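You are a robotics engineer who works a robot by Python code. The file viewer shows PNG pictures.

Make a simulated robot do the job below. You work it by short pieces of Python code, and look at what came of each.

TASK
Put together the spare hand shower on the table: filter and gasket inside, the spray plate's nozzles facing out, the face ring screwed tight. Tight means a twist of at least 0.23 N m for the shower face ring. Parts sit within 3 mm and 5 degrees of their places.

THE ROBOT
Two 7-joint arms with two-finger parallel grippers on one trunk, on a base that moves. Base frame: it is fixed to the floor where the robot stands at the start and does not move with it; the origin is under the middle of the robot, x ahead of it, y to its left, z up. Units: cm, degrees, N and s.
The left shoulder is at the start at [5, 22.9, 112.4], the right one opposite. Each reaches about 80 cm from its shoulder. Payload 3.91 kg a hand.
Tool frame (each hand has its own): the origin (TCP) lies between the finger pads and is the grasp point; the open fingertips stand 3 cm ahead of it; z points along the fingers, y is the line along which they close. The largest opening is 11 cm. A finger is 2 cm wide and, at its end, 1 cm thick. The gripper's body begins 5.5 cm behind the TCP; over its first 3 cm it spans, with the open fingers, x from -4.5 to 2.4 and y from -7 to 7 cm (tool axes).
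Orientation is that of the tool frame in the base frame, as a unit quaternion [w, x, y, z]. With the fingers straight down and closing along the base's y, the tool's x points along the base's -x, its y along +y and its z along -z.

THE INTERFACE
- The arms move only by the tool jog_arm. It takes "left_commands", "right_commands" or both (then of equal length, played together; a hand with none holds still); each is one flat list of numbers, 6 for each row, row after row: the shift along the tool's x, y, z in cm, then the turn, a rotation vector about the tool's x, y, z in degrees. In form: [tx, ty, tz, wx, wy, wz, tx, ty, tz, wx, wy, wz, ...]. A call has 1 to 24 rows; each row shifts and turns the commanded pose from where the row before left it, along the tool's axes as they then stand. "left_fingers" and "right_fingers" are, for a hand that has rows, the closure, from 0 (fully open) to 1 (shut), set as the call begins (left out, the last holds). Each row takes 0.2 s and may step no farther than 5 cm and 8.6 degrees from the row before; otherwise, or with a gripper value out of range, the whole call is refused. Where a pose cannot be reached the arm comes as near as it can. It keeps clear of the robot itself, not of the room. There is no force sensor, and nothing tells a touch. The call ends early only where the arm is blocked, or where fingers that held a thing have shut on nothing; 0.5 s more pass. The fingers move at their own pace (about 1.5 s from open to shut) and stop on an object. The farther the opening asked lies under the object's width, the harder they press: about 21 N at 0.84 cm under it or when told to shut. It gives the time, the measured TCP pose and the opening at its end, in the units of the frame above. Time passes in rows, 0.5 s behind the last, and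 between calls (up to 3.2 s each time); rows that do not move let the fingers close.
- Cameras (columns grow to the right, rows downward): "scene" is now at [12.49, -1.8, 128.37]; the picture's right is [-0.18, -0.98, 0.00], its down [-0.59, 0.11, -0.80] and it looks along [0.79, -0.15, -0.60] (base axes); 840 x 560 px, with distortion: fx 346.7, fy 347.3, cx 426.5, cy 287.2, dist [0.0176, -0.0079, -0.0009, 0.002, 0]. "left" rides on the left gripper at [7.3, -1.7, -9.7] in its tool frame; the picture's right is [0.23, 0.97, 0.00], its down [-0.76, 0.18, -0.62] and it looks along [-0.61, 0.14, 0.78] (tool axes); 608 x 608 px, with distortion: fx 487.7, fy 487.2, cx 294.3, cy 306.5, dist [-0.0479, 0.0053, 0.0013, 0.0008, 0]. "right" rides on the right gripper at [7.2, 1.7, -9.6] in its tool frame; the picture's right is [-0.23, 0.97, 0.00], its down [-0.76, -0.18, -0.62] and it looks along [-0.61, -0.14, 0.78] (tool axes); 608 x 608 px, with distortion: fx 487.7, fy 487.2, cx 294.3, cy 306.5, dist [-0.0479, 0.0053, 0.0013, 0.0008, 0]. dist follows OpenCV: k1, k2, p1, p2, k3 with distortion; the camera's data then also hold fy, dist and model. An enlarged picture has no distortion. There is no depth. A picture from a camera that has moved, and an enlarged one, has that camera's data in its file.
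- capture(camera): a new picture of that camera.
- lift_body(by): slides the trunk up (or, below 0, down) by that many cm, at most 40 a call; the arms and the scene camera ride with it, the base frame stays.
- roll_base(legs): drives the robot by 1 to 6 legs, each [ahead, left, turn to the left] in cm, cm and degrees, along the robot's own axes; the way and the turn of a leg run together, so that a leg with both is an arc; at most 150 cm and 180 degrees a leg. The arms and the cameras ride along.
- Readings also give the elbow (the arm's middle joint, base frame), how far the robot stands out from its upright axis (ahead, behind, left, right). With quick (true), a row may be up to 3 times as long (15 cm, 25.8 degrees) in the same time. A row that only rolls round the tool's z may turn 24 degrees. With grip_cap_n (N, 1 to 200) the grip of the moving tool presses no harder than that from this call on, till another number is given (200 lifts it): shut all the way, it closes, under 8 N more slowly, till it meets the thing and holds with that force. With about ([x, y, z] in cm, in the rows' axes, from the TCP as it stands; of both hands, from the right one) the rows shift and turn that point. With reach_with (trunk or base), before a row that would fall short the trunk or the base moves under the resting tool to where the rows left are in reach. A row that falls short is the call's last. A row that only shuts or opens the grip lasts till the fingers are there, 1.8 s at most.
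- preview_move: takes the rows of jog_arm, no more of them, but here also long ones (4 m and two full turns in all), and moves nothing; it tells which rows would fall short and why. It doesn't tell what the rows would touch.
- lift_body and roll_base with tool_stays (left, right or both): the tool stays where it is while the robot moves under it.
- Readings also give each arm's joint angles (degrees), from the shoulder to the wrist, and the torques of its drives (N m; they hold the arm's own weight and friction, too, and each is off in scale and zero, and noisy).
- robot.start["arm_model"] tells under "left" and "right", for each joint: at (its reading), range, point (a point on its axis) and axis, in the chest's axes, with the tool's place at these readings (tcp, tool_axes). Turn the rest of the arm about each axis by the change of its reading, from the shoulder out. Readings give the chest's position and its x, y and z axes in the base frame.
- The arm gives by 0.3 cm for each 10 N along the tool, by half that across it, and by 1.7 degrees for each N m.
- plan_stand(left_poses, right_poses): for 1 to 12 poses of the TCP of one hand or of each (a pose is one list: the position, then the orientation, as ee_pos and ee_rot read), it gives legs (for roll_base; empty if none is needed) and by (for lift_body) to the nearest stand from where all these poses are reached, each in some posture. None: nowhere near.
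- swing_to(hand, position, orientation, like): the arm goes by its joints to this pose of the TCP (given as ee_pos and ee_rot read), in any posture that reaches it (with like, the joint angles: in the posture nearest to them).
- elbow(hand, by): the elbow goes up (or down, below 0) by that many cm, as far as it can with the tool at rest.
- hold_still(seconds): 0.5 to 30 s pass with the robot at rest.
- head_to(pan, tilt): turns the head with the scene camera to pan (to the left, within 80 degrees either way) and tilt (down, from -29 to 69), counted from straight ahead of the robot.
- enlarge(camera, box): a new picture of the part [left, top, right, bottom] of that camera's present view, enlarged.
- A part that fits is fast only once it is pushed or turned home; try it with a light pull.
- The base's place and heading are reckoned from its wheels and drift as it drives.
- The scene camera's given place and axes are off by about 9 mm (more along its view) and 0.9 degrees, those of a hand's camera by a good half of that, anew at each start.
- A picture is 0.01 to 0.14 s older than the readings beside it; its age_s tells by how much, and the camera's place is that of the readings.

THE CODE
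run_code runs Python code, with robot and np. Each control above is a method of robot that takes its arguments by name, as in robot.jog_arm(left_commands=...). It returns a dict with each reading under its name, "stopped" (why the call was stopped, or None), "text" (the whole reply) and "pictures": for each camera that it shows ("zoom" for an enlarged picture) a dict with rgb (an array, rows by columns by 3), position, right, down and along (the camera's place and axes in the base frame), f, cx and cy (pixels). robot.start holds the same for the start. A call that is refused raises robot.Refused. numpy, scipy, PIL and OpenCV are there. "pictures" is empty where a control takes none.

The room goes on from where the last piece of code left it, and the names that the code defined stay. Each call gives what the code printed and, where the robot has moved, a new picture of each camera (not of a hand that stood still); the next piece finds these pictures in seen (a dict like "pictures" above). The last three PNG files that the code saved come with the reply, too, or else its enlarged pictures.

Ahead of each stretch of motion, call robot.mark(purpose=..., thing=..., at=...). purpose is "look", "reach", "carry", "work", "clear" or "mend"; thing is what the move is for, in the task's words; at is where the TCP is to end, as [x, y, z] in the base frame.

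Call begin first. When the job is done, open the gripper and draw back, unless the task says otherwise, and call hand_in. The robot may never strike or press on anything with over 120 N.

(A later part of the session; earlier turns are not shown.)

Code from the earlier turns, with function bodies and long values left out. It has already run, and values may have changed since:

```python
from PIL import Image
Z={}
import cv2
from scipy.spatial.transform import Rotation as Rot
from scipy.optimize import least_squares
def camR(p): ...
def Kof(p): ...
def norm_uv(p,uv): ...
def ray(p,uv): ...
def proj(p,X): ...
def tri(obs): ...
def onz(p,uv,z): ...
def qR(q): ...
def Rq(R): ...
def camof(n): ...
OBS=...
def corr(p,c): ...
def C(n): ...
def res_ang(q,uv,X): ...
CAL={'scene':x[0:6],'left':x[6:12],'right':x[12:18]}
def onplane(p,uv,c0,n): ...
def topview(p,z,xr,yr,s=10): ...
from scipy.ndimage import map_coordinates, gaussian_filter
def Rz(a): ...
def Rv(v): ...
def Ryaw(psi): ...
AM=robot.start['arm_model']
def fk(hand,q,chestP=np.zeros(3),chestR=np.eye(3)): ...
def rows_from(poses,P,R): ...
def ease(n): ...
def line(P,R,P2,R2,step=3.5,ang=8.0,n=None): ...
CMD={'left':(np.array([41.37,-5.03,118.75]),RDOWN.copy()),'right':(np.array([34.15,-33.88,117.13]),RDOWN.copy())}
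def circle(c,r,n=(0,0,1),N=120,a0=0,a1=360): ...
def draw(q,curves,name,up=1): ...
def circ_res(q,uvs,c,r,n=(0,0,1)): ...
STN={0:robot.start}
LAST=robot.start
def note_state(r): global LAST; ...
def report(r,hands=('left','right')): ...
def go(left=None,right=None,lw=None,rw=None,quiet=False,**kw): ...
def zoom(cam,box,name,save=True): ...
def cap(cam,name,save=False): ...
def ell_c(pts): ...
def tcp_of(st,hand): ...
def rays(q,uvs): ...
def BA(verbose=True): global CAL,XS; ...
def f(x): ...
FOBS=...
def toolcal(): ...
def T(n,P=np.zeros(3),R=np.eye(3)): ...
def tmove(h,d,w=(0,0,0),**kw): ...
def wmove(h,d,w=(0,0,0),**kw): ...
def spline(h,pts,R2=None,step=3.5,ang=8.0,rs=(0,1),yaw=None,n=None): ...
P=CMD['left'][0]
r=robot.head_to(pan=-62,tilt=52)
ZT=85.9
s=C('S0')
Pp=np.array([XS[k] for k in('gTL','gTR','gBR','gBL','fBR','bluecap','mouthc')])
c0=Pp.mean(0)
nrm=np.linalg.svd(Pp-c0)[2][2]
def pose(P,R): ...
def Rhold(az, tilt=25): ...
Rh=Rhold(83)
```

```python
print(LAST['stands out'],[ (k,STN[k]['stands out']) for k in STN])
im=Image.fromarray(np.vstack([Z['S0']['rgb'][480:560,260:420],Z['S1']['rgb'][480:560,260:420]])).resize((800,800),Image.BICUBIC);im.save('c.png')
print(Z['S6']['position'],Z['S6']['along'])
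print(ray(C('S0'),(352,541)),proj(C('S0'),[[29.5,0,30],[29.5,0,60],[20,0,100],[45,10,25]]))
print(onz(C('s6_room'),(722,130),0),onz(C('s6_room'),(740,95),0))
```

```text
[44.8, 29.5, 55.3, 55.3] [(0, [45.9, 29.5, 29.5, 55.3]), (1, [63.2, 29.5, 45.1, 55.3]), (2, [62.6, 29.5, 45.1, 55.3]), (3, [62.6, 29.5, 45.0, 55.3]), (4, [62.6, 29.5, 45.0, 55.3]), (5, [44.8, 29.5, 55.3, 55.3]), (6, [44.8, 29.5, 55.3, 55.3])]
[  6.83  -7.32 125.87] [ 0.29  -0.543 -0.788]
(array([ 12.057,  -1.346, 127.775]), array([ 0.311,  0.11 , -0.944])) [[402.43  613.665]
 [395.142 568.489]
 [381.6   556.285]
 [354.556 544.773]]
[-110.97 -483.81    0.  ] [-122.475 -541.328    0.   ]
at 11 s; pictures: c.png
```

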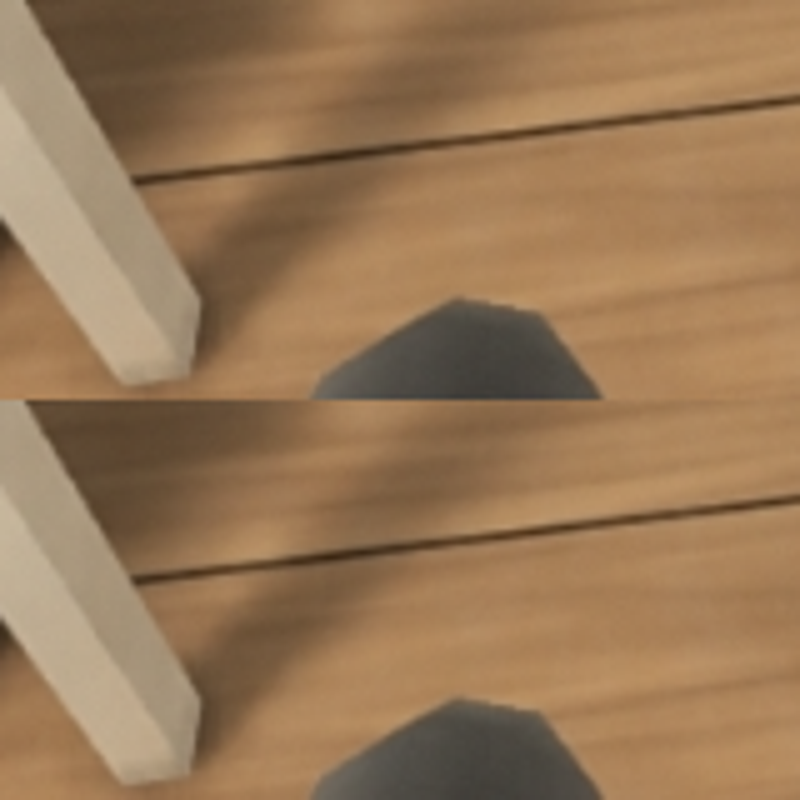

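```python
th=np.radians(-13);V=np.array([[np.sin(th)/th,-(1-np.cos(th))/th],[(1-np.cos(th))/th,np.sin(th)/th]]);al=np.linalg.solve(V,[13.5,-50]);print(al)
def rebase(r,b0):
    b1=r['robot x, y, heading'];Rr=Rz(b1[2]-b0[2])
    for h in CMD:
        P,R=CMD[h];CMD[h]=(Rr@(P-np.array([b0[0],b0[1],0]))+np.array([b1[0],b1[1],0]),Rr@R)
robot.mark(purpose='carry',thing='filter',at=[57,-34,102])
b0=LAST['robot x, y, heading']
r=robot.roll_base(legs=[[float(al[0]),float(al[1]),-13.0]]);rebase(r,b0);note_state(r);report(r)
r=robot.head_to(pan=27,tilt=42);note_state(r);report(r)
cap('scene','S8');cap('left','L8');cap('right','R8')
```

```text
[ 19.114 -48.254]
st 7 t 15.5 stopped None chest [13.75, -49.23, 112.29] base [14.01, -49.13, -13.5]
  left [ 57.54 -33.89 101.95] err [-0.143  0.004 -0.05 ] rot err [ 0.248  0.063 -0.099] w 3.07 
    q [119.8, 59.3, -108.6, 117.2, -73.4, 90.1, -29.6] tq [9.14, -2.6, 5.55, -1.2, 0.02, 0.12, -0.1] elbow [45.12, -6.57, 120.48]
  right [ 39.1  -90.04 117.07] err [-0.122 -0.025 -0.06 ] rot err [-0.1    0.127  0.06 ] w 11.02 
    q [-4.3, 124.6, 29.2, 107.7, -49.6, 98.4, -148.7] tq [6.87, 7.08, 5.67, -3.36, -0.06, -0.02, -0.04] elbow [10.39, -97.36, 130.42]
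st 8 t 17.6 stopped None chest [13.68, -49.05, 112.25] base [14.0, -49.1, -13.4]
  left [ 57.45 -33.7  102.04] err [-0.233  0.194  0.04 ] rot err [ 0.162 -0.012  0.063] w 3.07 
    q [119.8, 59.3, -108.6, 117.2, -73.4, 90.1, -29.6] tq [9.12, -2.67, 4.8, -1.46, -0.13, 0.12, -0.1] elbow [45.01, -6.62, 120.16]
  right [ 39.22 -89.9  117.21] err [-0.002  0.115  0.08 ] rot err [-0.214  0.141  0.06 ] w 11.02 
    q [-4.3, 124.6, 29.2, 107.7, -49.6, 98.4, -148.7] tq [6.93, 6.82, 5.58, -3.49, -0.07, -0.01, -0.03] elbow [10.39, -97.36, 130.42]
at 18 s; pictures: scene, right, left
```

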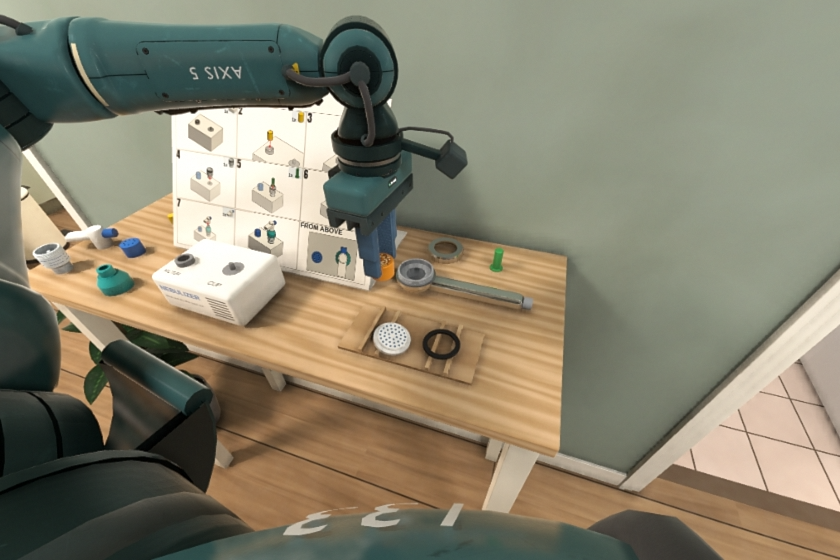

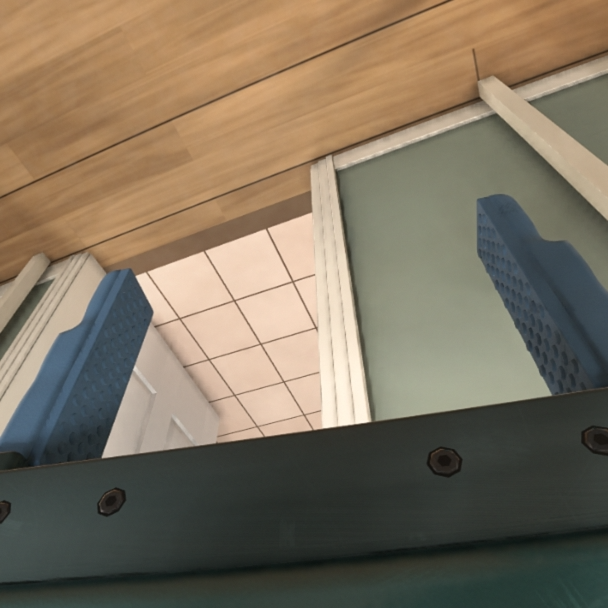

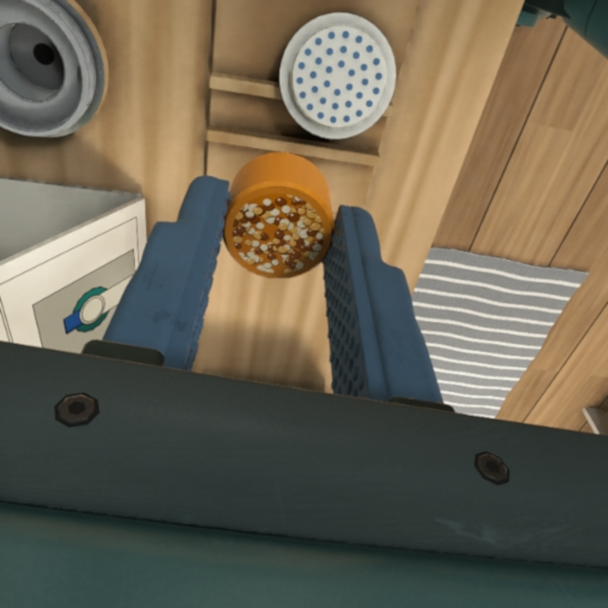

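```python
zoom('scene',[385,225,550,335],'s8_body')
zoom('scene',[330,290,495,400],'s8_tray')
zoom('left',[268,5,408,145],'l8_plate')
```

```text
at 18 s; pictures: s8_body.png, s8_tray.png, l8_plate.png
```

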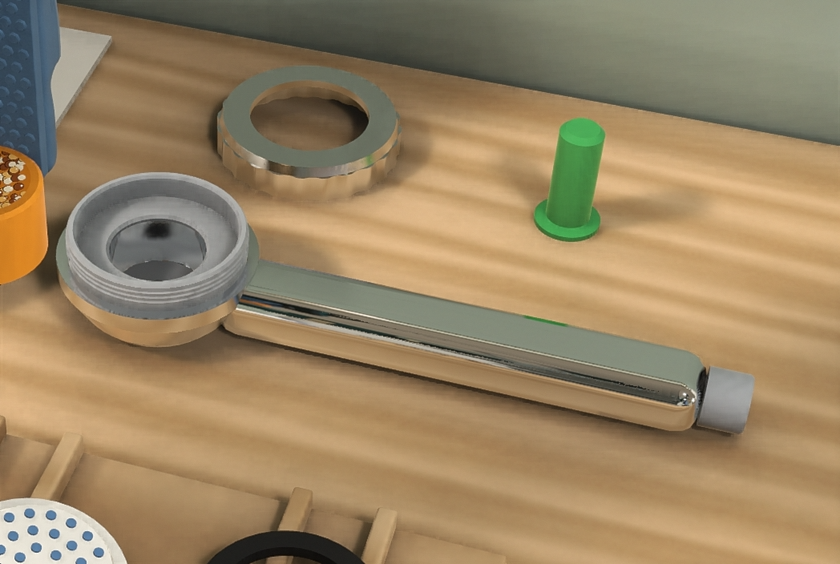

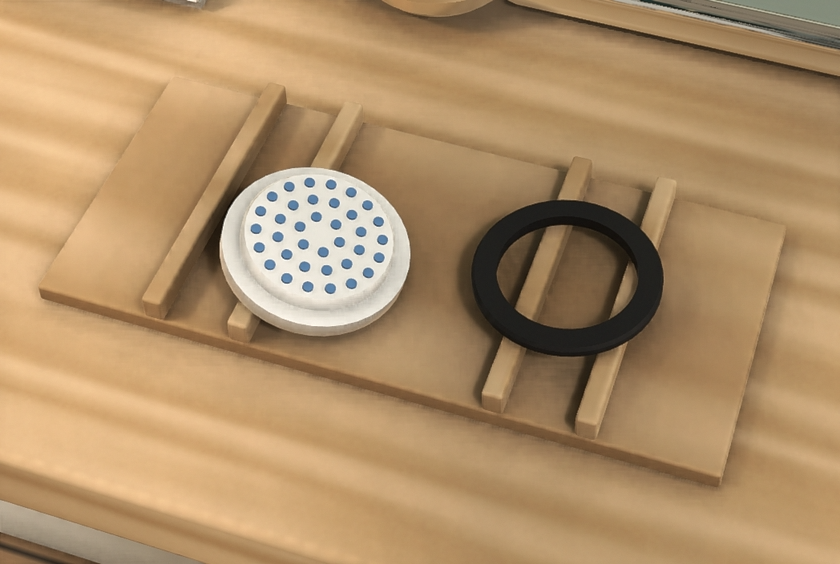

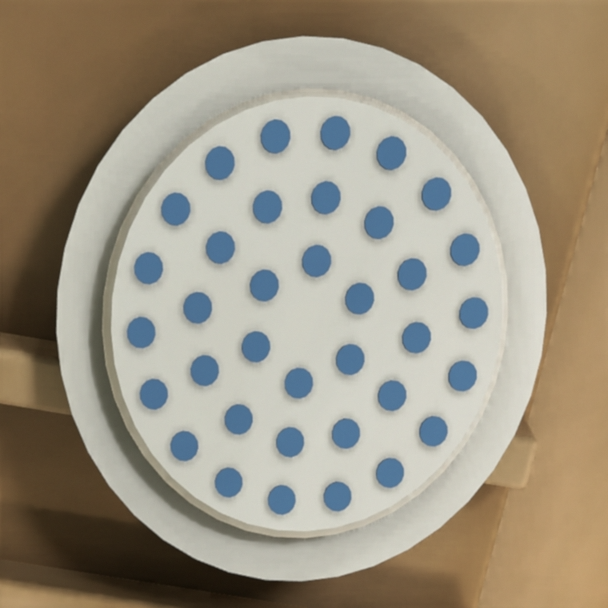

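```python
zoom('scene',[385,232,481,296],'s8_head')
zoom('left',[0,0,150,150],'l8_head')
zoom('left',[0,170,180,350],'l8_sheet')
```

```text
at 18 s; pictures: s8_head.png, l8_head.png, l8_sheet.png
```

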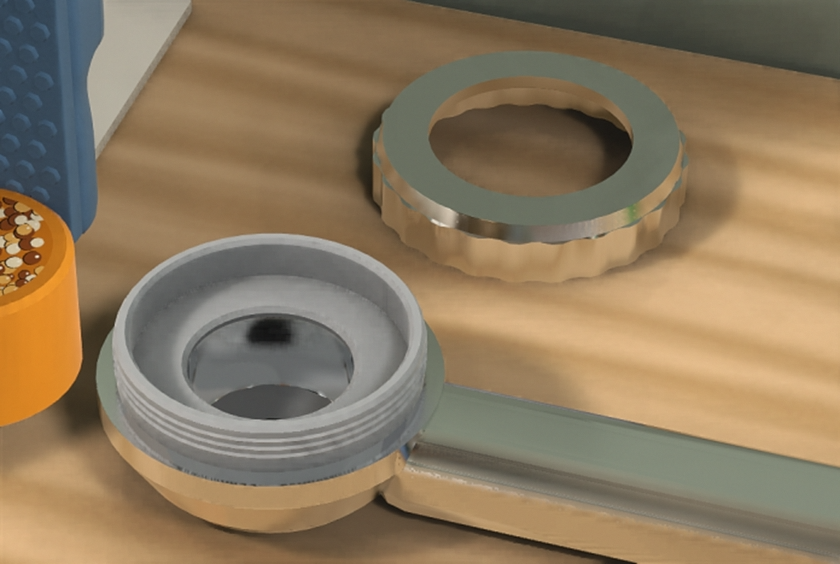

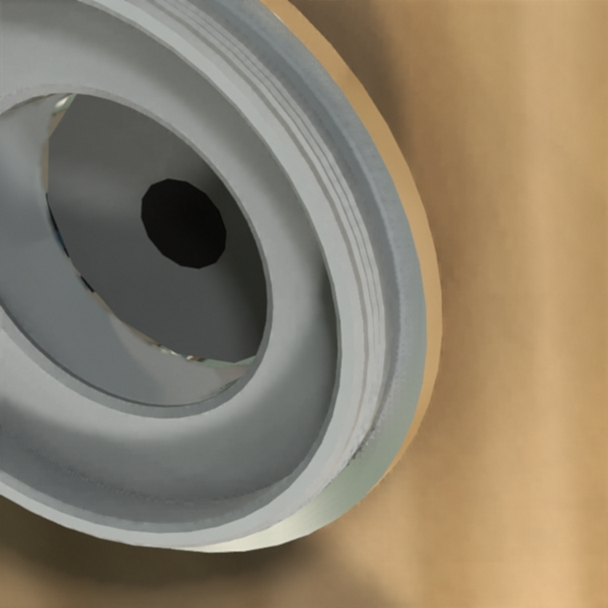

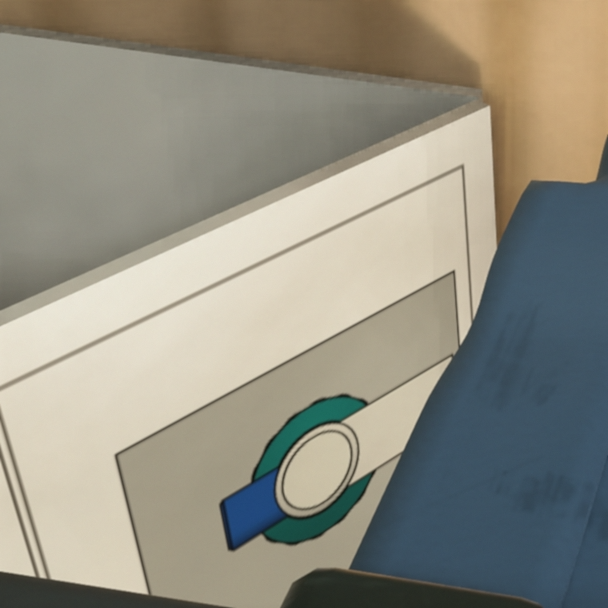

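```python
def dots(n):
    im=Z[n]['rgb'].astype(float);m=((im[...,2]-im[...,0]>25)&(im[...,2]>90)).astype(np.uint8)
    k,lab,st_,cen=cv2.connectedComponentsWithStats(m);a=st_[1:,4];ok=a>20;md=np.median(a[ok]);ok&=(a>.5*md)&(a<2*md)
    return cen[1:][ok]
for n in('s_tray','r_plate','s8_tray','l8_plate'):
    d=dots(n);c=d.mean(0);i=np.argsort(np.einsum('ij,jk,ik->i',d-c,np.linalg.inv(np.cov(d.T)),d-c))[:6];print(n,len(d),d[i].mean(0))
def dotc(n):
    d=dots(n);c=d.mean(0);i=np.argsort(np.einsum('ij,jk,ik->i',d-c,np.linalg.inv(np.cov(d.T)),d-c))[:6];return d[i].mean(0)
OBS['platec']=[(n,dotc(n)) for n in('s_tray','r_plate','s8_tray','l8_plate')]
OBS['mouthc'].append(('l8_sheet',(316,468.5)));OBS['gTR'].append(('l8_sheet',(116,456)));OBS['gBR'].append(('l8_sheet',(454,271)));OBS['fBR'].append(('l8_sheet',(463,166)))
OBS['pegb'].append(('s8_body',(567,217)));OBS['gasketc'].append(('s8_tray',(567,274)))
OBS['trayNL'].append(('s8_tray',(42,298)));OBS['trayNR'].append(('s8_tray',(720,486)));OBS['trayFL'].append(('s8_tray',(173,78)));OBS['trayFR'].append(('s8_tray',(786,226)))
OBS['pegt']=[('s_head',(644,70)),('s8_body',(582,129))]
OBS['headc']=[('s_head',ell_c([(139,300),(180,262),(250,255),(330,277),(396,338),(350,379),(280,383),(190,353)])),('r_head',ell_c([(131,322),(200,240),(290,222),(400,250),(455,330),(400,412),(290,436),(180,402)])),('s8_head',(270,331))]
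DRIFT=np.zeros(3)
def drift(p,R,d): 
    Rr=Rz(d[2]);c=np.array([60,-35,0.]);return Rr@(p-c)+c+np.array([d[0],d[1],0]),Rr@R
def C(n):
    p=Z[n];q=corr(p,CAL[p['cam']])
    if p['st']<7:
        q['position'],R=drift(q['position'],camR(q),DRIFT);q['right'],q['down'],q['along']=R.T
    q['position']=q['position']+DN.get((p['cam'],p['st']),np.zeros(6))[:3]
    return q
DN={}
def BA(verbose=True):
    global CAL,XS,DRIFT,DN
    names=list(OBS);used=sorted({n for k in names for n,_ in OBS[k]}|{o[0] for o in FOBS})
    keys=sorted({(Z[n]['cam'],Z[n]['st']) for n in used});ki={n:keys.index((Z[n]['cam'],Z[n]['st'])) for n in used}
    X0=np.array([tri([(C(n),uv) for n,uv in OBS[k]])[0] for k in names])
    nob=[(i,n,norm_uv(Z[n],uv)[0]) for i,k in enumerate(names) for n,uv in OBS[k]]
    fob=[(o,norm_uv(Z[o[0]],o[1])[0]) for o in FOBS]
    rep=[next(n for n in used if ki[n]==j) for j in range(len(keys))]
    R0s=[camR(Z[n]) for n in rep];nk=len(keys);o0=22
    oi=np.array([o[0] for o in nob]);ok=np.array([ki[o[1]] for o in nob]);on=np.array([o[2] for o in nob])
    def f(x):
        cal={'scene':x[0:6],'left':x[6:12],'right':x[12:18]};hw=x[18];dn=x[o0:o0+6*nk].reshape(-1,6);X=x[o0+6*nk:].reshape(-1,3)
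        dR={c:Rv(v[3:]) for c,v in cal.items()};QP=[];QR=[]
        for j,n in enumerate(rep):
            c=Z[n]['cam'];p,R=Z[n]['position']+R0s[j]@cal[c][:3],R0s[j]@dR[c]
            if Z[n]['st']<7:p,R=drift(p,R,x[19:22])
            QP.append(p+dn[j][:3]);QR.append(R)
        QP=np.array(QP);QR=np.array(QR)
        Xc=np.einsum('ni,nij->nj',X[oi]-QP[ok],QR[ok]);r=list(((Xc[:,:2]/Xc[:,2:]-on)/0.001).ravel())
        for (n,uv,P,R,w,sx,sy),nn in fob:
            j=ki[n];Xc=(P+dn[j][3:]+R@np.array([sx*hw,sy*w/2,3])-QP[j])@QR[j];r+=list((Xc[:2]/Xc[2]-nn)/(0.004 if n[0]=='s' else 0.002))
        r+=list(x[0:3]/0.6)+list(x[3:6]/0.6)+list(x[6:9]/0.4)+list(x[9:12]/0.35)+list(x[12:15]/0.4)+list(x[15:18]/0.35)+list(dn.ravel()/0.05)+list(x[19:22]/2)
        return np.array(r)
    sol=least_squares(f,np.r_[CAL['scene'],CAL['left'],CAL['right'],0.95,DRIFT,np.zeros(6*nk),X0.ravel()],loss='soft_l1',max_nfev=40);x=sol.x
    cov=np.linalg.inv(sol.jac.T@sol.jac)
    CAL={'scene':x[0:6],'left':x[6:12],'right':x[12:18]};XS=dict(zip(names,x[o0+6*nk:].reshape(-1,3)));DRIFT=x[19:22];DN=dict(zip(keys,x[o0:o0+6*nk].reshape(-1,6)))
    print(x[:18].reshape(3,6),x[18:22],sol.cost)
    if verbose:
        print(np.sqrt(np.diag(cov))[:18].reshape(3,6))
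        rr=f(x)
        for i,k in enumerate(names):print(k,XS[k],np.round([np.hypot(*rr[2*j:2*j+2]) for j,o in enumerate(nob) if o[0]==i],1))
BA()
```

```text
s_tray 36 [262.453 241.58 ]
r_plate 36 [253.62  305.366]
s8_tray 36 [319.336 233.828]
l8_plate 36 [307.152 321.945]
[[-0.205  1.092 -0.066 -0.027  0.27  -0.183]
 [ 0.633  0.24   0.351 -0.209 -0.344 -0.076]
 [-0.167 -0.799 -1.195 -0.328 -0.173 -0.107]] [0.944 0.117 0.137 0.041] 35.929991793589835
[[0.139 0.139 0.098 0.178 0.158 0.118]
 [0.088 0.09  0.082 0.156 0.137 0.132]
 [0.111 0.136 0.115 0.154 0.186 0.167]]
bluecap [ 67.511 -17.698  89.703] [0.1 0.5 0.4 0. ]
mouthc [ 67.618 -22.688  90.301] [0.6 0.5 0.6 0.5 0.2]
gTL [ 69.764 -15.982  93.284] [0.2 0.1]
gTR [ 69.089 -25.29   93.32 ] [0.3 0.6 0.2]
gBR [ 65.698 -25.057  87.392] [0.1 0.2 0. ]
gBL [ 66.355 -15.773  87.365] [0.2 0.3 0.1]
fBR [ 65.366 -27.04   87.093] [0.1 0.3 0.2]
vent1 [52.701 -7.932 91.315] [0.6 0.4]
vent2 [ 52.396 -11.498  91.33 ] [0.3 0.2 0.2]
vent3 [ 52.35  -11.492  87.79 ] [1.  0.9 0.2]
vent4 [52.657 -7.992 87.799] [0.3 0.2]
cupdisc [58.08  -9.264 92.784] [0.4 0.3]
filtc [57.302 -1.155 93.938] [0.2 0.1]
cuppin [57.049 28.355 89.977] [0.3 1.2 0.5]
yellow [75.262 20.508 87.933] [0.2 0.2]
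trayNL [ 52.555 -27.831  86.019] [0.1 0.2 0.2]
trayNR [ 50.969 -47.587  86.157] [0.5 0.5 0.3]
trayFL [ 61.465 -28.455  86.455] [0.6 0.8 0.2 0.4]
trayFR [ 59.533 -48.256  86.91 ] [1.9 0.8 0.3]
headc [ 69.077 -35.232  89.125] [0.2 0.1 0.3]
pegb [ 76.867 -48.568  86.176] [0.6 0.2 0.3]
platec [ 54.995 -35.558  88.214] [0.  1.1 0.8 0.1]
gasketc [ 55.672 -42.504  87.689] [0.6 0.5 0.1]
filtop [56.833 22.064 88.044] [0.1 0.4 0.2]
bluetop [64.365 19.85  88.446] [0.1 0.5]
cuprim [57.041 28.304 90.358] [1.  1.5 0.8]
pegt [ 76.916 -48.549  90.074] [0.3 0.2]
at 18 s; pictures: none, as the robot has not moved
```

```python
def nvec(a,b): 
    n=np.array([np.tan(np.radians(a)),np.tan(np.radians(b)),1.]);return n/np.linalg.norm(n)
def edges(q,c,r,n,arcs,w=6,N=60,sign=0,sig=1.0):
    """edge points near the circle; arcs in degrees counted from the direction toward the camera; sign +1: brighter outward"""
    if 'sm' not in q: q['sm']=gaussian_filter(q['rgb'].astype(float),(sig,sig,0))
    n=np.array(n,float);u=q['position']-c;u=u-n*(u@n);u/=np.linalg.norm(u);v=np.cross(n,u);out=[]
    t=np.radians(np.concatenate([np.arange(a,b,360/N) for a,b in arcs]))
    pt=lambda t,r:proj(q,c+r*(np.outer(np.cos(t),u)+np.outer(np.sin(t),v)))
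    p=pt(t,r);tg=pt(t+.01,r)-p;nn=np.c_[-tg[:,1],tg[:,0]];nn/=np.linalg.norm(nn,axis=1)[:,None];nn*=np.sign(np.sum(nn*(pt(t,r*1.05)-p),1))[:,None]
    s=np.arange(-w-1,w+1.01,.25);H,W=q['sm'].shape[:2]
    for pi,ni in zip(p,nn):
        xy=pi+np.outer(s,ni)
        if xy.min()<1 or xy[:,0].max()>W-2 or xy[:,1].max()>H-2:continue
        pr=np.stack([map_coordinates(q['sm'][...,k],[xy[:,1],xy[:,0]],order=1) for k in range(3)],1)
        g=pr[8:]-pr[:-8];m=np.linalg.norm(g,axis=1) if sign==0 else sign*g.sum(1)/1.7
        i=np.argmax(m)
        if 0<i<len(m)-1 and m[i]>3:out.append(xy[i+4])
    return np.array(out).reshape(-1,2)
def cres(q,pts,c,r,n):
    if len(pts)==0:return np.zeros(0)
    def g(p):
        d=rays(q,p);X=q['position']+d*(((c-q['position'])@n)/(d@n))[:,None];return np.linalg.norm(X-c,axis=1)-r
    g0=g(pts);return g0/np.hypot(g(pts+[1,0])-g0,g(pts+[0,1])-g0)
def fitmodel(model,x0,spec,ws=(8,4,2.5),prior=None,show=None,N=72):
    """model(x)->dict name:(c,r,n); spec: list of (q,name,arcs,sign)"""
    x=np.array(x0,float)
    for w in ws:
        m=model(x);E=[edges(q,*m[k],arcs,w=w,sign=sg,N=N) for q,k,arcs,sg in spec]
        def f(x):
            m=model(x);r=[cres(q,e,*m[k]) for (q,k,_,_),e in zip(spec,E)]
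            if prior is not None:r.append(prior(x))
            return np.concatenate(r)
        s=least_squares(f,x,loss='soft_l1',f_scale=0.7,diff_step=None,x_scale='jac');x=s.x
    m=model(x)
    print('fit',x,'|',[(k,len(e),round(float(np.median(np.abs(cres(q,e,*m[k])))),2) if len(e) else None) for (q,k,_,_),e in zip(spec,E)])
    if show:
        for q,name in show: draw(q,[circle(*v,N=60) for v in m.values()],name)
    return x
def headm(x):
    c=np.array(x[:3]);n=nvec(x[3],x[4]);ro,ri,dl,rw,dw=x[5:10]
    return {'ro':(c,ro,n),'ri':(c,ri,n),'well':(c-dl*n,rw,n),'floor':(c-dw*n,rw,n)}
qs,ql,qr,qs0=C('s8_head'),C('l8_head'),C('r_head'),C('s_head')
ALL=[(0,360)]
hx=fitmodel(headm,[69.08,-35.23,89.12,0,0,3.0,2.74,.9,1.64,2.8],[(qs,'ri',ALL,1),(qs,'ro',[(120,240)],0),(qs,'well',[(70,290)],1),(qs,'floor',[(140,220)],0),
 (qr,'ri',ALL,1),(qr,'ro',[(120,240)],0),(qr,'well',[(70,290)],1),(qs0,'ri',ALL,1),(ql,'ri',[(-60,120)],1),(ql,'well',ALL,1)],ws=(8,5,4),show=[(qs,'o1'),(ql,'o2'),(qr,'o3')])
```

```text
fit [ 69.008 -35.229  89.235   0.665   0.081   3.105   2.773   0.899   1.669   2.753] | [('ri', 65, 0.58), ('ro', 24, 0.78), ('well', 41, 0.4), ('floor', 16, 0.64), ('ri', 68, 0.61), ('ro', 24, 1.12), ('well', 44, 0.64), ('ri', 69, 1.03), ('ri', 20, 1.29), ('well', 48, 1.64)]
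at 18 s; pictures: o1.png, o2.png, o3.png
```

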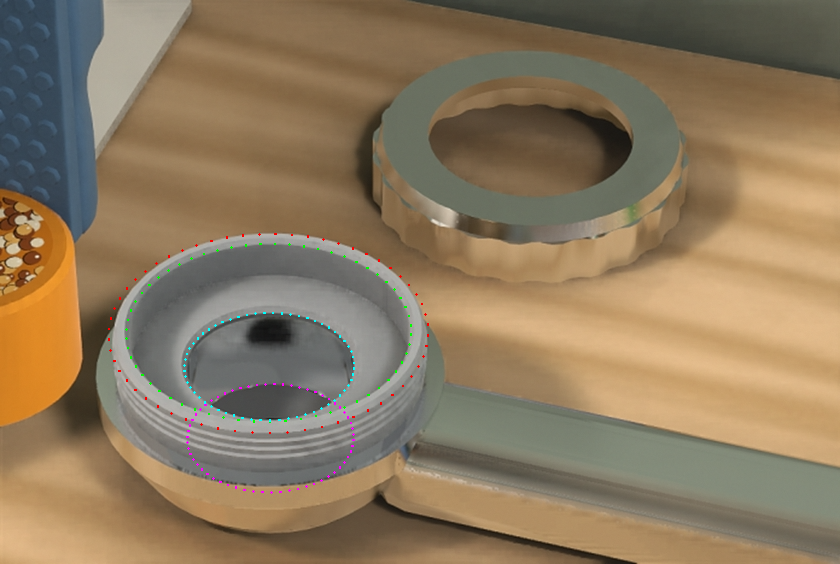

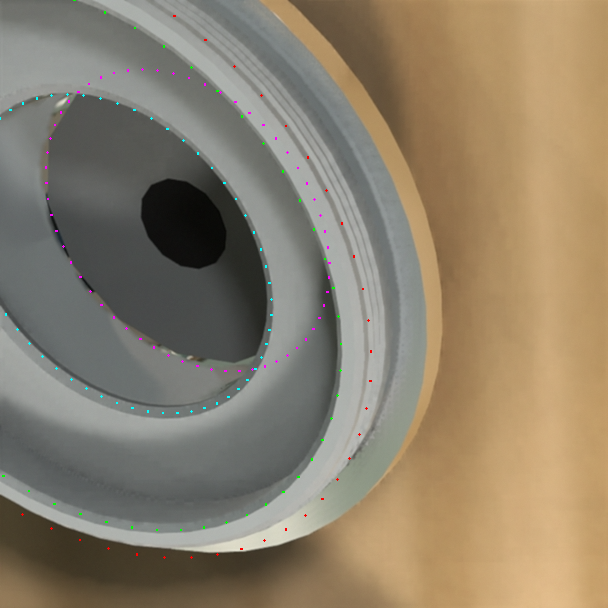

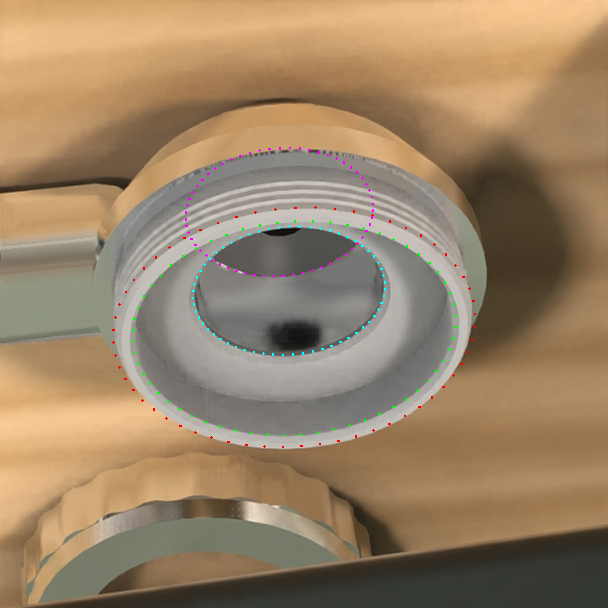

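```python
qt,qt0,qz2=C('s8_tray'),C('s_tray'),C('z2')
def gaskm(x):
    c=np.array(x[:3]);n=nvec(x[3],x[4]);ro,ri,t=x[5:8]
    return {'ro':(c,ro,n),'ri':(c,ri,n),'rob':(c-t*n,ro,n),'rib':(c-t*n,ri,n)}
FAR=[(105,255)];NEAR=[(-75,75)]
def gspec(q): return [(q,'ro',FAR,1),(q,'rob',NEAR,1),(q,'ri',NEAR,-1),(q,'rib',FAR,-1)]
gx=fitmodel(gaskm,[55.67,-42.5,87.85,0,0,2.6,1.9,.35],gspec(qt)+gspec(qt0)+gspec(qz2),show=[(qt,'o1')])
def ringm(x):
    c=np.array(x[:3]);n=nvec(x[3],x[4]);rt,ri=x[5:7]
    return {'rt':(c,rt,n),'ri':(c,ri,n),'ro':(c-.3*n,3.5,n),'rb':(c-1.7*n,3.5,n)}
rx=fitmodel(ringm,[78.7,-38.2,87.7,0,0,3.2,2.25],[(qs,'rt',ALL,0),(qs,'ri',ALL,0),(qs0,'rt',ALL,0),(qs0,'ri',ALL,0)],ws=(10,6,3),show=[(qs,'o2')])
# plate pose from the nozzles
def dotfit(ns,Q,x0):
    D=[dots(n) for n in ns]
    def pts(x):
        c=np.array(x[:3]);n=nvec(x[3],x[4])
        return [q['position']+rays(q,d)*(((c-q['position'])@n)/(rays(q,d)@n))[:,None] for q,d in zip(Q,D)]
    def f(x):
        r=[]
        for X in pts(x):
            rr=np.sort(np.linalg.norm(X-x[:3],axis=1));r+=list(rr-np.r_[[x[5]]*6,[x[6]]*12,[x[7]]*18])
        return np.array(r)
    s=least_squares(f,x0);print('plate',s.x,np.std(s.fun));return s.x
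ns=('s_tray','r_plate','s8_tray','l8_plate')
px=dotfit(ns,[C(n) for n in ns],[55,-35.56,88.2,0,-15,.6,1.15,1.7])
qb=C('s8_body')
print('stub',tri([(C('s_end'),(470,267)),(C('r_end'),(104,187)),(qb,(724,400))]))
print('table FR',onz(C('S8'),(567,257),86.1),onz(C('S8'),(559,450),86.0),'back edge',onz(qs,(410,0),86.1),onz(qs,(839,76),86.1),'sheet foot',onz(qs,(191,8),86.1))
def chest(s=None):
    s=s or LAST;return np.array(s['chest position']),np.array(s['chest axes']).T
def ik(h,P,R,q0,w=np.ones(7)):
    cP,cR=chest();lo,hi=np.array(AM[h]['range']).T
    def f(q):
        p,Rt,_,_=fk(h,q,cP,cR);return np.r_[(p-P)*10,np.degrees(Rot.from_matrix(Rt@R.T).as_rotvec())*5,(q-q0)*.01*w]
    s=least_squares(f,np.clip(q0,lo+1,hi-1),bounds=(lo,hi));return s.x,np.abs(s.fun[:6]).max()
print(fk('right',LAST['right_joint angles'],*chest())[0])
HC=hx[:3].copy();AZ=83.4;ua=np.array([np.cos(np.radians(AZ)),np.sin(np.radians(AZ)),0]);Rh=Rhold(AZ,38)
tip=HC-14*ua;tip[2]=86.05+.62+.25;Pg=tip-3*Rh[:,2];Ph=Pg-6.5*Rh[:,2];print(Pg,Ph)
q0=np.array(LAST['right_joint angles']);q0b=q0.copy();q0b[6]=120
qh,e=ik('right',Ph,Rh,q0b);print(qh,e,ik('right',Pg,Rh,qh))
for s in np.linspace(0,1,7):
    p,Rt,pts_,_=fk('right',q0+(qh-q0)*s,*chest());print(p,Rt[:,2],pts_[3])
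```

```text
fit [ 55.72  -42.494  87.782   0.053  -0.031   2.633   1.982   0.371] | [('ro', 30, 0.49), ('rob', 29, 0.32), ('ri', 30, 0.23), ('rib', 30, 0.26), ('ro', 30, 0.51), ('rob', 29, 0.27), ('ri', 27, 0.32), ('rib', 30, 0.29), ('ro', 30, 0.76), ('rob', 27, 0.97), ('ri', 25, 0.97), ('rib', 26, 0.76)]
fit [ 79.214 -38.48   87.379  -0.15    0.075   3.293   2.267] | [('rt', 70, 0.59), ('ri', 69, 0.56), ('rt', 72, 0.76), ('ri', 72, 0.82)]
plate [ 54.988 -35.56   88.219  -1.312 -13.437   0.598   1.194   1.792] 0.024032835841185464
stub (array([ 67.141, -54.147,  87.438]), [0.02, 0.03, 0.02])
table FR [ 83.325 -61.514  86.1  ] [ 45.101 -58.499  86.   ] back edge [ 85.726 -34.289  86.1  ] [ 85.009 -44.764  86.1  ] sheet foot [ 84.111 -29.246  86.1  ]
[ 39.068 -89.852 117.159]
[ 67.187 -50.971  89.284] [ 66.727 -54.946  94.406]
[-66.    147.     58.03  101.284 -40.081  33.607 123.589] 77.5614681952974 (array([-66.   , 147.   ,  54.361, 106.273, -42.156,  26.175, 124.928]), np.float64(102.88501845987035))
[ 39.068 -89.852 117.159] [ 0.001 -0.    -1.   ] [ 10.54  -97.493 130.474]
[ 43.958 -86.718 114.679] [ 0.057  0.066 -0.996] [ 14.299 -97.007 131.289]
[ 48.453 -82.868 111.666] [ 0.104  0.154 -0.983] [ 18.402 -96.49  131.282]
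[ 52.318 -78.32  108.268] [ 0.141  0.263 -0.955] [ 22.645 -95.903 130.373]
[ 55.386 -73.181 104.711] [ 0.167  0.388 -0.906] [ 26.811 -95.203 128.534]
[ 57.587 -67.645 101.262] [ 0.188  0.52  -0.833] [ 30.68  -94.349 125.792]
[ 58.97  -61.981  98.163] [ 0.209  0.648 -0.732] [ 34.044 -93.301 122.231]
at 18 s; pictures: o1.png, o2.png
```

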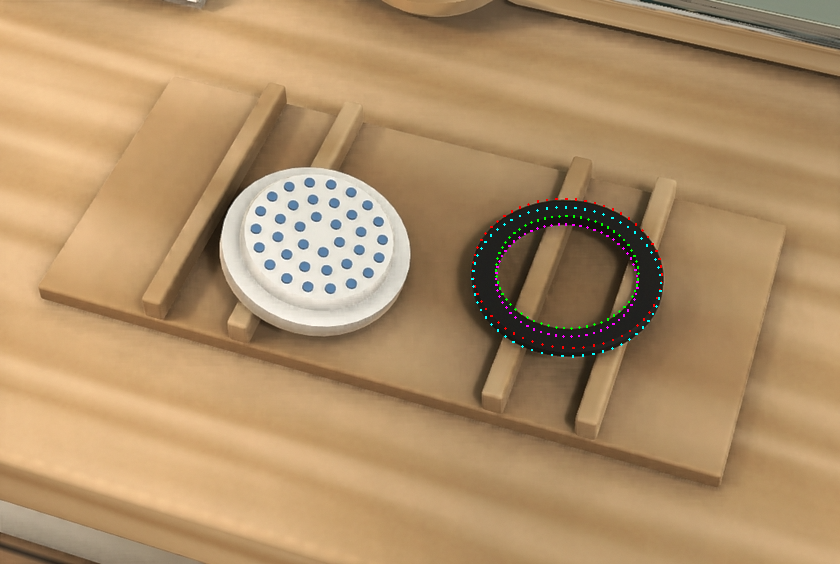

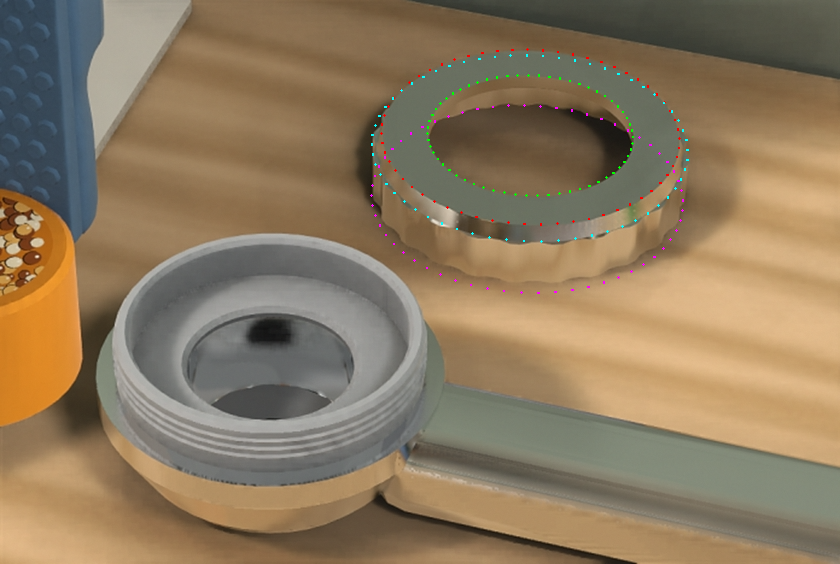

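```python
AZ=np.degrees(np.arctan2(HC[1]+54.147,HC[0]-67.141));print(AZ)
ua=np.array([np.cos(np.radians(AZ)),np.sin(np.radians(AZ)),0]);Rh=Rhold(AZ,38)
tip=HC-14*ua;tip[2]=86.05+.62+.25;Pg=tip-3*Rh[:,2];Ph=Pg-7*Rh[:,2]+[0,0,1];print(Pg,Ph)
for g in ([90,35,100,70,-100,70,120],[60,35,60,70,-100,70,120],[75,35,80,70,-50,70,120],[90,35,100,70,80,-70,-60]):
    qh,e=ik('right',Ph,Rh,np.array(g,float));print(qh,e,ik('right',Pg,Rh,qh))
    for s in np.linspace(0,1,7):
        p,Rt,pts_,_=fk('right',q0+(qh-q0)*s,*chest());print('   ',p,Rt[:,2],pts_[3])
```

```text
84.3637718350526
[ 67.452 -51.     89.284] [ 67.028 -55.288  95.8  ]
[  53.387  -17.283   -9.12    67.514 -143.118  109.719  118.277] 0.0015981114199803415 (array([  48.594,  -19.958,  -12.839,   61.188, -146.134,   99.323,  115.075]), np.float64(0.0003205090084179574))
    [ 39.068 -89.852 117.159] [ 0.001 -0.    -1.   ] [ 10.54  -97.493 130.474]
    [ 39.056 -99.99  113.919] [ 0.24   0.138 -0.961] [   7.461 -102.236  119.046]
    [  41.329 -105.104  105.342] [ 0.372  0.276 -0.886] [   9.628 -102.831  106.699]
    [  47.857 -102.478   95.488] [ 0.397  0.43  -0.811] [ 16.506 -99.13   96.617]
    [ 57.112 -91.686  89.299] [ 0.324  0.574 -0.752] [ 25.895 -91.532  91.215]
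    [ 64.924 -74.755  89.601] [ 0.185  0.65  -0.737] [ 34.638 -80.991  91.382]
    [ 67.029 -55.288  95.8  ] [ 0.06   0.613 -0.788] [ 39.646 -68.969  96.242]
[  55.378   -9.915  -20.347   67.516 -129.837  104.303  124.236] 0.001294887760845308 (array([  50.934,  -13.29 ,  -24.36 ,   61.19 , -133.396,   94.631,  120.657]), np.float64(0.0003377185008446304))
    [ 39.068 -89.852 117.159] [ 0.001 -0.    -1.   ] [ 10.54  -97.493 130.474]
    [ 39.079 -99.453 113.686] [ 0.223  0.161 -0.961] [   7.421 -102.086  119.641]
    [  41.513 -103.995  105.285] [ 0.347  0.316 -0.883] [   9.362 -102.992  107.887]
    [  48.081 -101.072   95.95 ] [ 0.368  0.474 -0.8  ] [  15.933 -100.027   98.137]
    [ 57.148 -90.448  90.209] [ 0.295  0.608 -0.738] [ 25.172 -93.437  92.653]
    [ 64.746 -74.083  90.424] [ 0.164  0.665 -0.728] [ 34.183 -83.926  92.345]
    [ 67.028 -55.288  95.8  ] [ 0.06   0.613 -0.788] [ 40.042 -72.648  96.516]
[  58.778   -3.     -31.78    67.518 -117.328   97.685  128.709] 0.001853758474625607 (array([  54.508,   -7.222,  -35.876,   61.192, -121.239,   88.873,  125.046]), np.float64(0.0003455153427012192))
    [ 39.068 -89.852 117.159] [ 0.001 -0.    -1.   ] [ 10.54  -97.493 130.474]
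    [ 39.142 -98.978 113.553] [ 0.214  0.182 -0.96 ] [   7.347 -101.927  120.195]
    [  41.775 -103.035  105.386] [ 0.335  0.353 -0.874] [   9.122 -103.101  109.017]
    [ 48.45  -99.841  96.57 ] [ 0.354  0.514 -0.782] [  15.505 -100.805   99.687]
    [ 57.383 -89.306  91.27 ] [ 0.278  0.639 -0.718] [ 24.68  -95.158  94.35 ]
    [ 64.72  -73.396  91.376] [ 0.151  0.681 -0.716] [ 33.927 -86.653  93.892]
    [ 67.028 -55.288  95.8  ] [ 0.06   0.613 -0.788] [ 40.448 -76.184  97.69 ]
[  53.383  -17.272   -9.124   67.516   36.887 -109.719  -61.722] 0.0015973944000791107 (array([ 48.59 , -19.948, -12.842,  61.192,  33.869, -99.324, -64.923]), np.float64(0.00032038052808047723))
    [ 39.068 -89.852 117.159] [ 0.001 -0.    -1.   ] [ 10.54  -97.493 130.474]
    [ 47.218 -91.552 123.392] [ 0.669  0.581 -0.462] [   7.461 -102.235  119.047]
    [  50.772 -104.69   129.726] [0.868 0.297 0.397] [   9.627 -102.832  106.7  ]
    [  55.22  -118.481  119.697] [ 0.784 -0.413  0.463] [ 16.504 -99.132  96.619]
    [  66.551 -112.804   99.944] [ 0.821 -0.538 -0.192] [ 25.892 -91.534  91.215]
    [ 74.74  -85.116  90.213] [ 0.702  0.105 -0.705] [ 34.636 -80.996  91.381]
    [ 67.029 -55.288  95.8  ] [ 0.06   0.613 -0.788] [ 39.645 -68.974  96.239]
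at 18 s; pictures: none, as the robot has not moved
```

```python
rng=np.random.default_rng(0);sols=[]
lo,hi=np.array(AM['right']['range']).T
for q3 in (-140,-120,-100,-80,-60,30,60,100):
    for t in range(6):
        g=lo+(hi-lo)*rng.uniform(.1,.9,7);g[2]=q3;g[3]=67
        qh,e=ik('right',Ph,Rh,g,w=np.array([.01,.01,10,.01,.01,.01,.01]))
        if e<.1 and abs(qh[2]-q3)<2 and not any(np.abs(qh-s).max()<3 for s in sols):
            sols.append(qh);path=np.array([fk('right',q0+(qh-q0)*s,*chest())[0] for s in np.linspace(0,1,11)])
            print(qh.round(0),'elbow',fk('right',qh,*chest())[2][3].round(0),'path',path[[3,5,7]].round(0).tolist())
pr=spline('right',[[55,-72,112],Ph-6*Rh[:,2],Ph],Rh,yaw=AZ-360+13.5,ang=8.4);print(len(pr))
print(robot.preview_move(right_commands=rows_from(pr[1::2]+[pr[-1]],*CMD['right']))['text'])
```

```text
[ 115.    1. -140.   68.    2.   47.   97.] elbow [ 41. -79. 124.] path [[44.0, -93.0, 107.0], [54.0, -82.0, 102.0], [60.0, -64.0, 100.0]]
[ 105.    9. -120.   68.  152.  -50.  -66.] elbow [ 42. -83. 119.] path [[49.0, -95.0, 124.0], [64.0, -101.0, 117.0], [77.0, -81.0, 103.0]]
[ 105.    9. -120.   68.  -28.   50.  114.] elbow [ 42. -83. 119.] path [[43.0, -96.0, 107.0], [53.0, -87.0, 101.0], [61.0, -71.0, 99.0]]
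[  94.   13. -100.   68.  -52.   58.  125.] elbow [ 42. -85. 114.] path [[43.0, -98.0, 107.0], [52.0, -91.0, 100.0], [62.0, -76.0, 97.0]]
[  94.   13. -100.   68.  128.  -58.  -55.] elbow [ 42. -85. 114.] path [[49.0, -96.0, 125.0], [62.0, -103.0, 118.0], [76.0, -88.0, 104.0]]
[ 83.  13. -80.  68. -72.  68. 131.] elbow [ 42. -85. 109.] path [[42.0, -100.0, 107.0], [51.0, -95.0, 99.0], [61.0, -80.0, 95.0]]
[ 83.  13. -80.  68. 108. -68. -49.] elbow [ 42. -85. 109.] path [[50.0, -96.0, 125.0], [61.0, -106.0, 119.0], [75.0, -93.0, 104.0]]
[ 71.   9. -60.  68. -90.  80. 133.] elbow [ 41. -83. 103.] path [[42.0, -101.0, 107.0], [50.0, -97.0, 98.0], [60.0, -83.0, 94.0]]
34
right hand would fall short: row 11, 12, 13, 14, 15, 16, 17, 18 (row 11: joint 1, 2 at its end (1 is at the shoulder); short by 0.7 cm and 3.0 degrees; another posture of the arm reaches the last pose; with reach_with the robot looks for a place from which the rows are in reach)
at 18 s; pictures: scene
```

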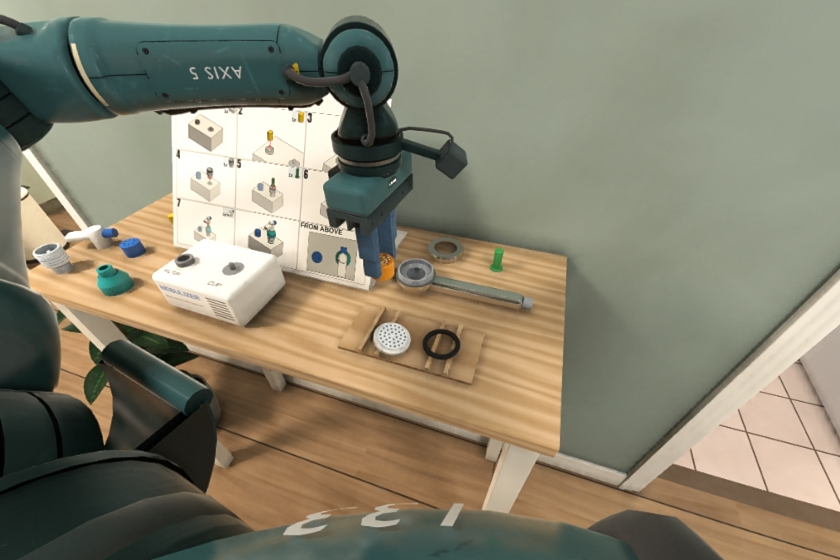

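```python
qh,e=ik('right',Ph,Rh,np.array([100,11,-110,68,-40,54,120.]));print(qh,e)
robot.mark(purpose='reach',thing='hand shower handle',at=[float(v) for v in Pg])
r=robot.swing_to(hand='right',position=[float(v) for v in Ph],orientation=[float(v) for v in Rq(Rh)],like=[float(v) for v in qh])
CMD['right']=(Ph.copy(),Rh.copy());note_state(r);report(r)
cap('right','R9');cap('scene','S9')
zoom('scene',[400,200,640,360],'s9_hand')
```

```text
[  99.979   11.74  -110.422   67.517  -40.409   53.45   119.962] 1.482052174750278e-05
st 9 t 23.4 stopped None chest [13.68, -49.05, 112.29] base [14.0, -49.1, -13.4]
  left [ 57.45 -33.7  102.05] err [-0.233  0.194  0.05 ] rot err [ 0.162 -0.012  0.063] w 3.07 
    q [119.8, 59.3, -108.7, 117.3, -73.4, 90.0, -29.6] tq [8.9, -2.85, 5.08, -1.79, -0.08, 0.1, -0.07] elbow [44.92, -6.64, 120.78]
  right [ 67.05 -55.34  95.89] err [ 0.022 -0.052  0.09 ] rot err [ 0.001  0.056 -0.001] w 11.02 
    q [99.3, 12.0, -109.4, 67.6, -41.8, 53.7, 120.6] tq [17.72, 0.65, 6.98, -1.12, 0.29, -0.38, -0.01] elbow [41.95, -83.76, 116.73]
at 23 s; pictures: scene, right, s9_hand.png
```

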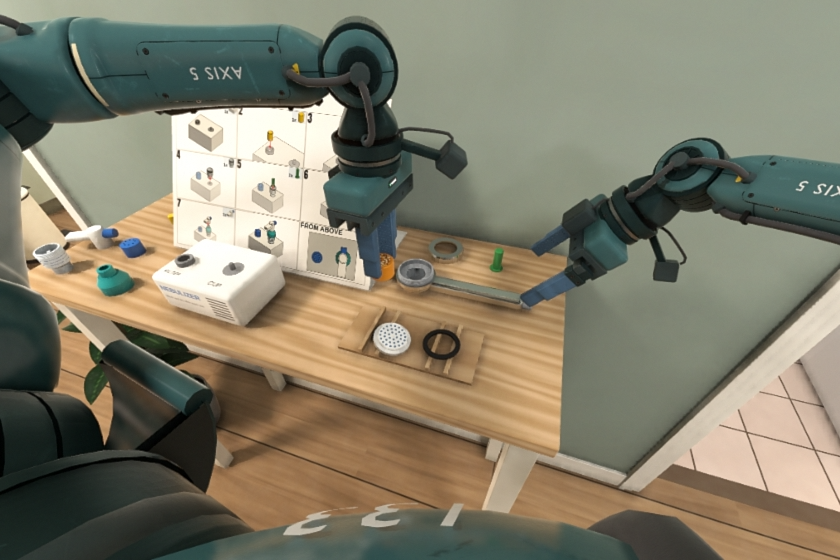

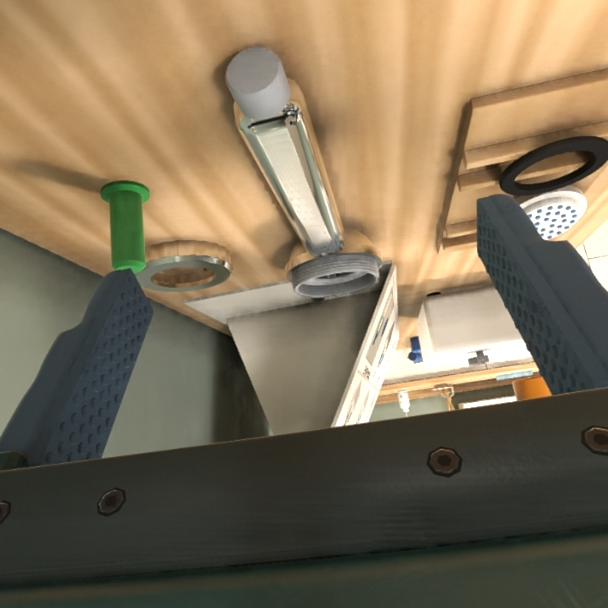

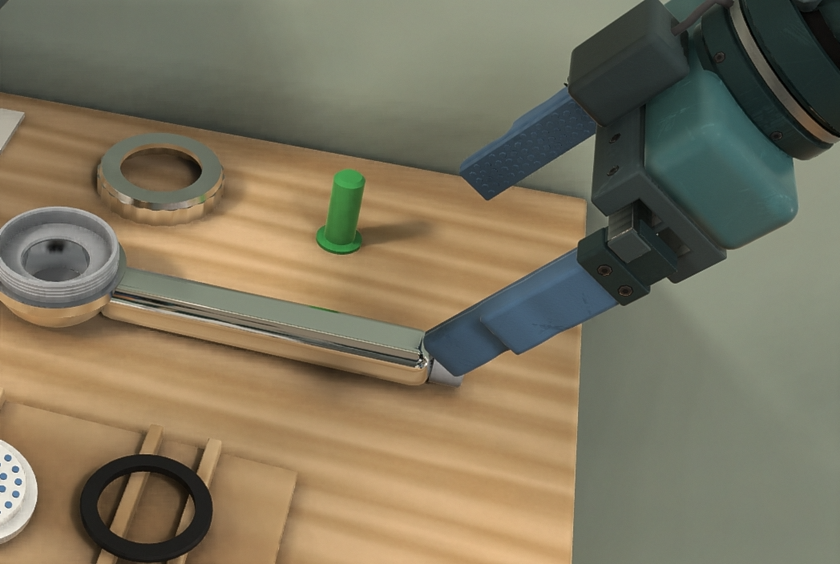

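```python
zoom('right',[170,35,440,305],'r9_body')
zoom('right',[90,160,250,320],'r9_ring')
zoom('right',[420,70,608,258],'r9_tray')
```

```text
at 23 s; pictures: r9_body.png, r9_ring.png, r9_tray.png
```

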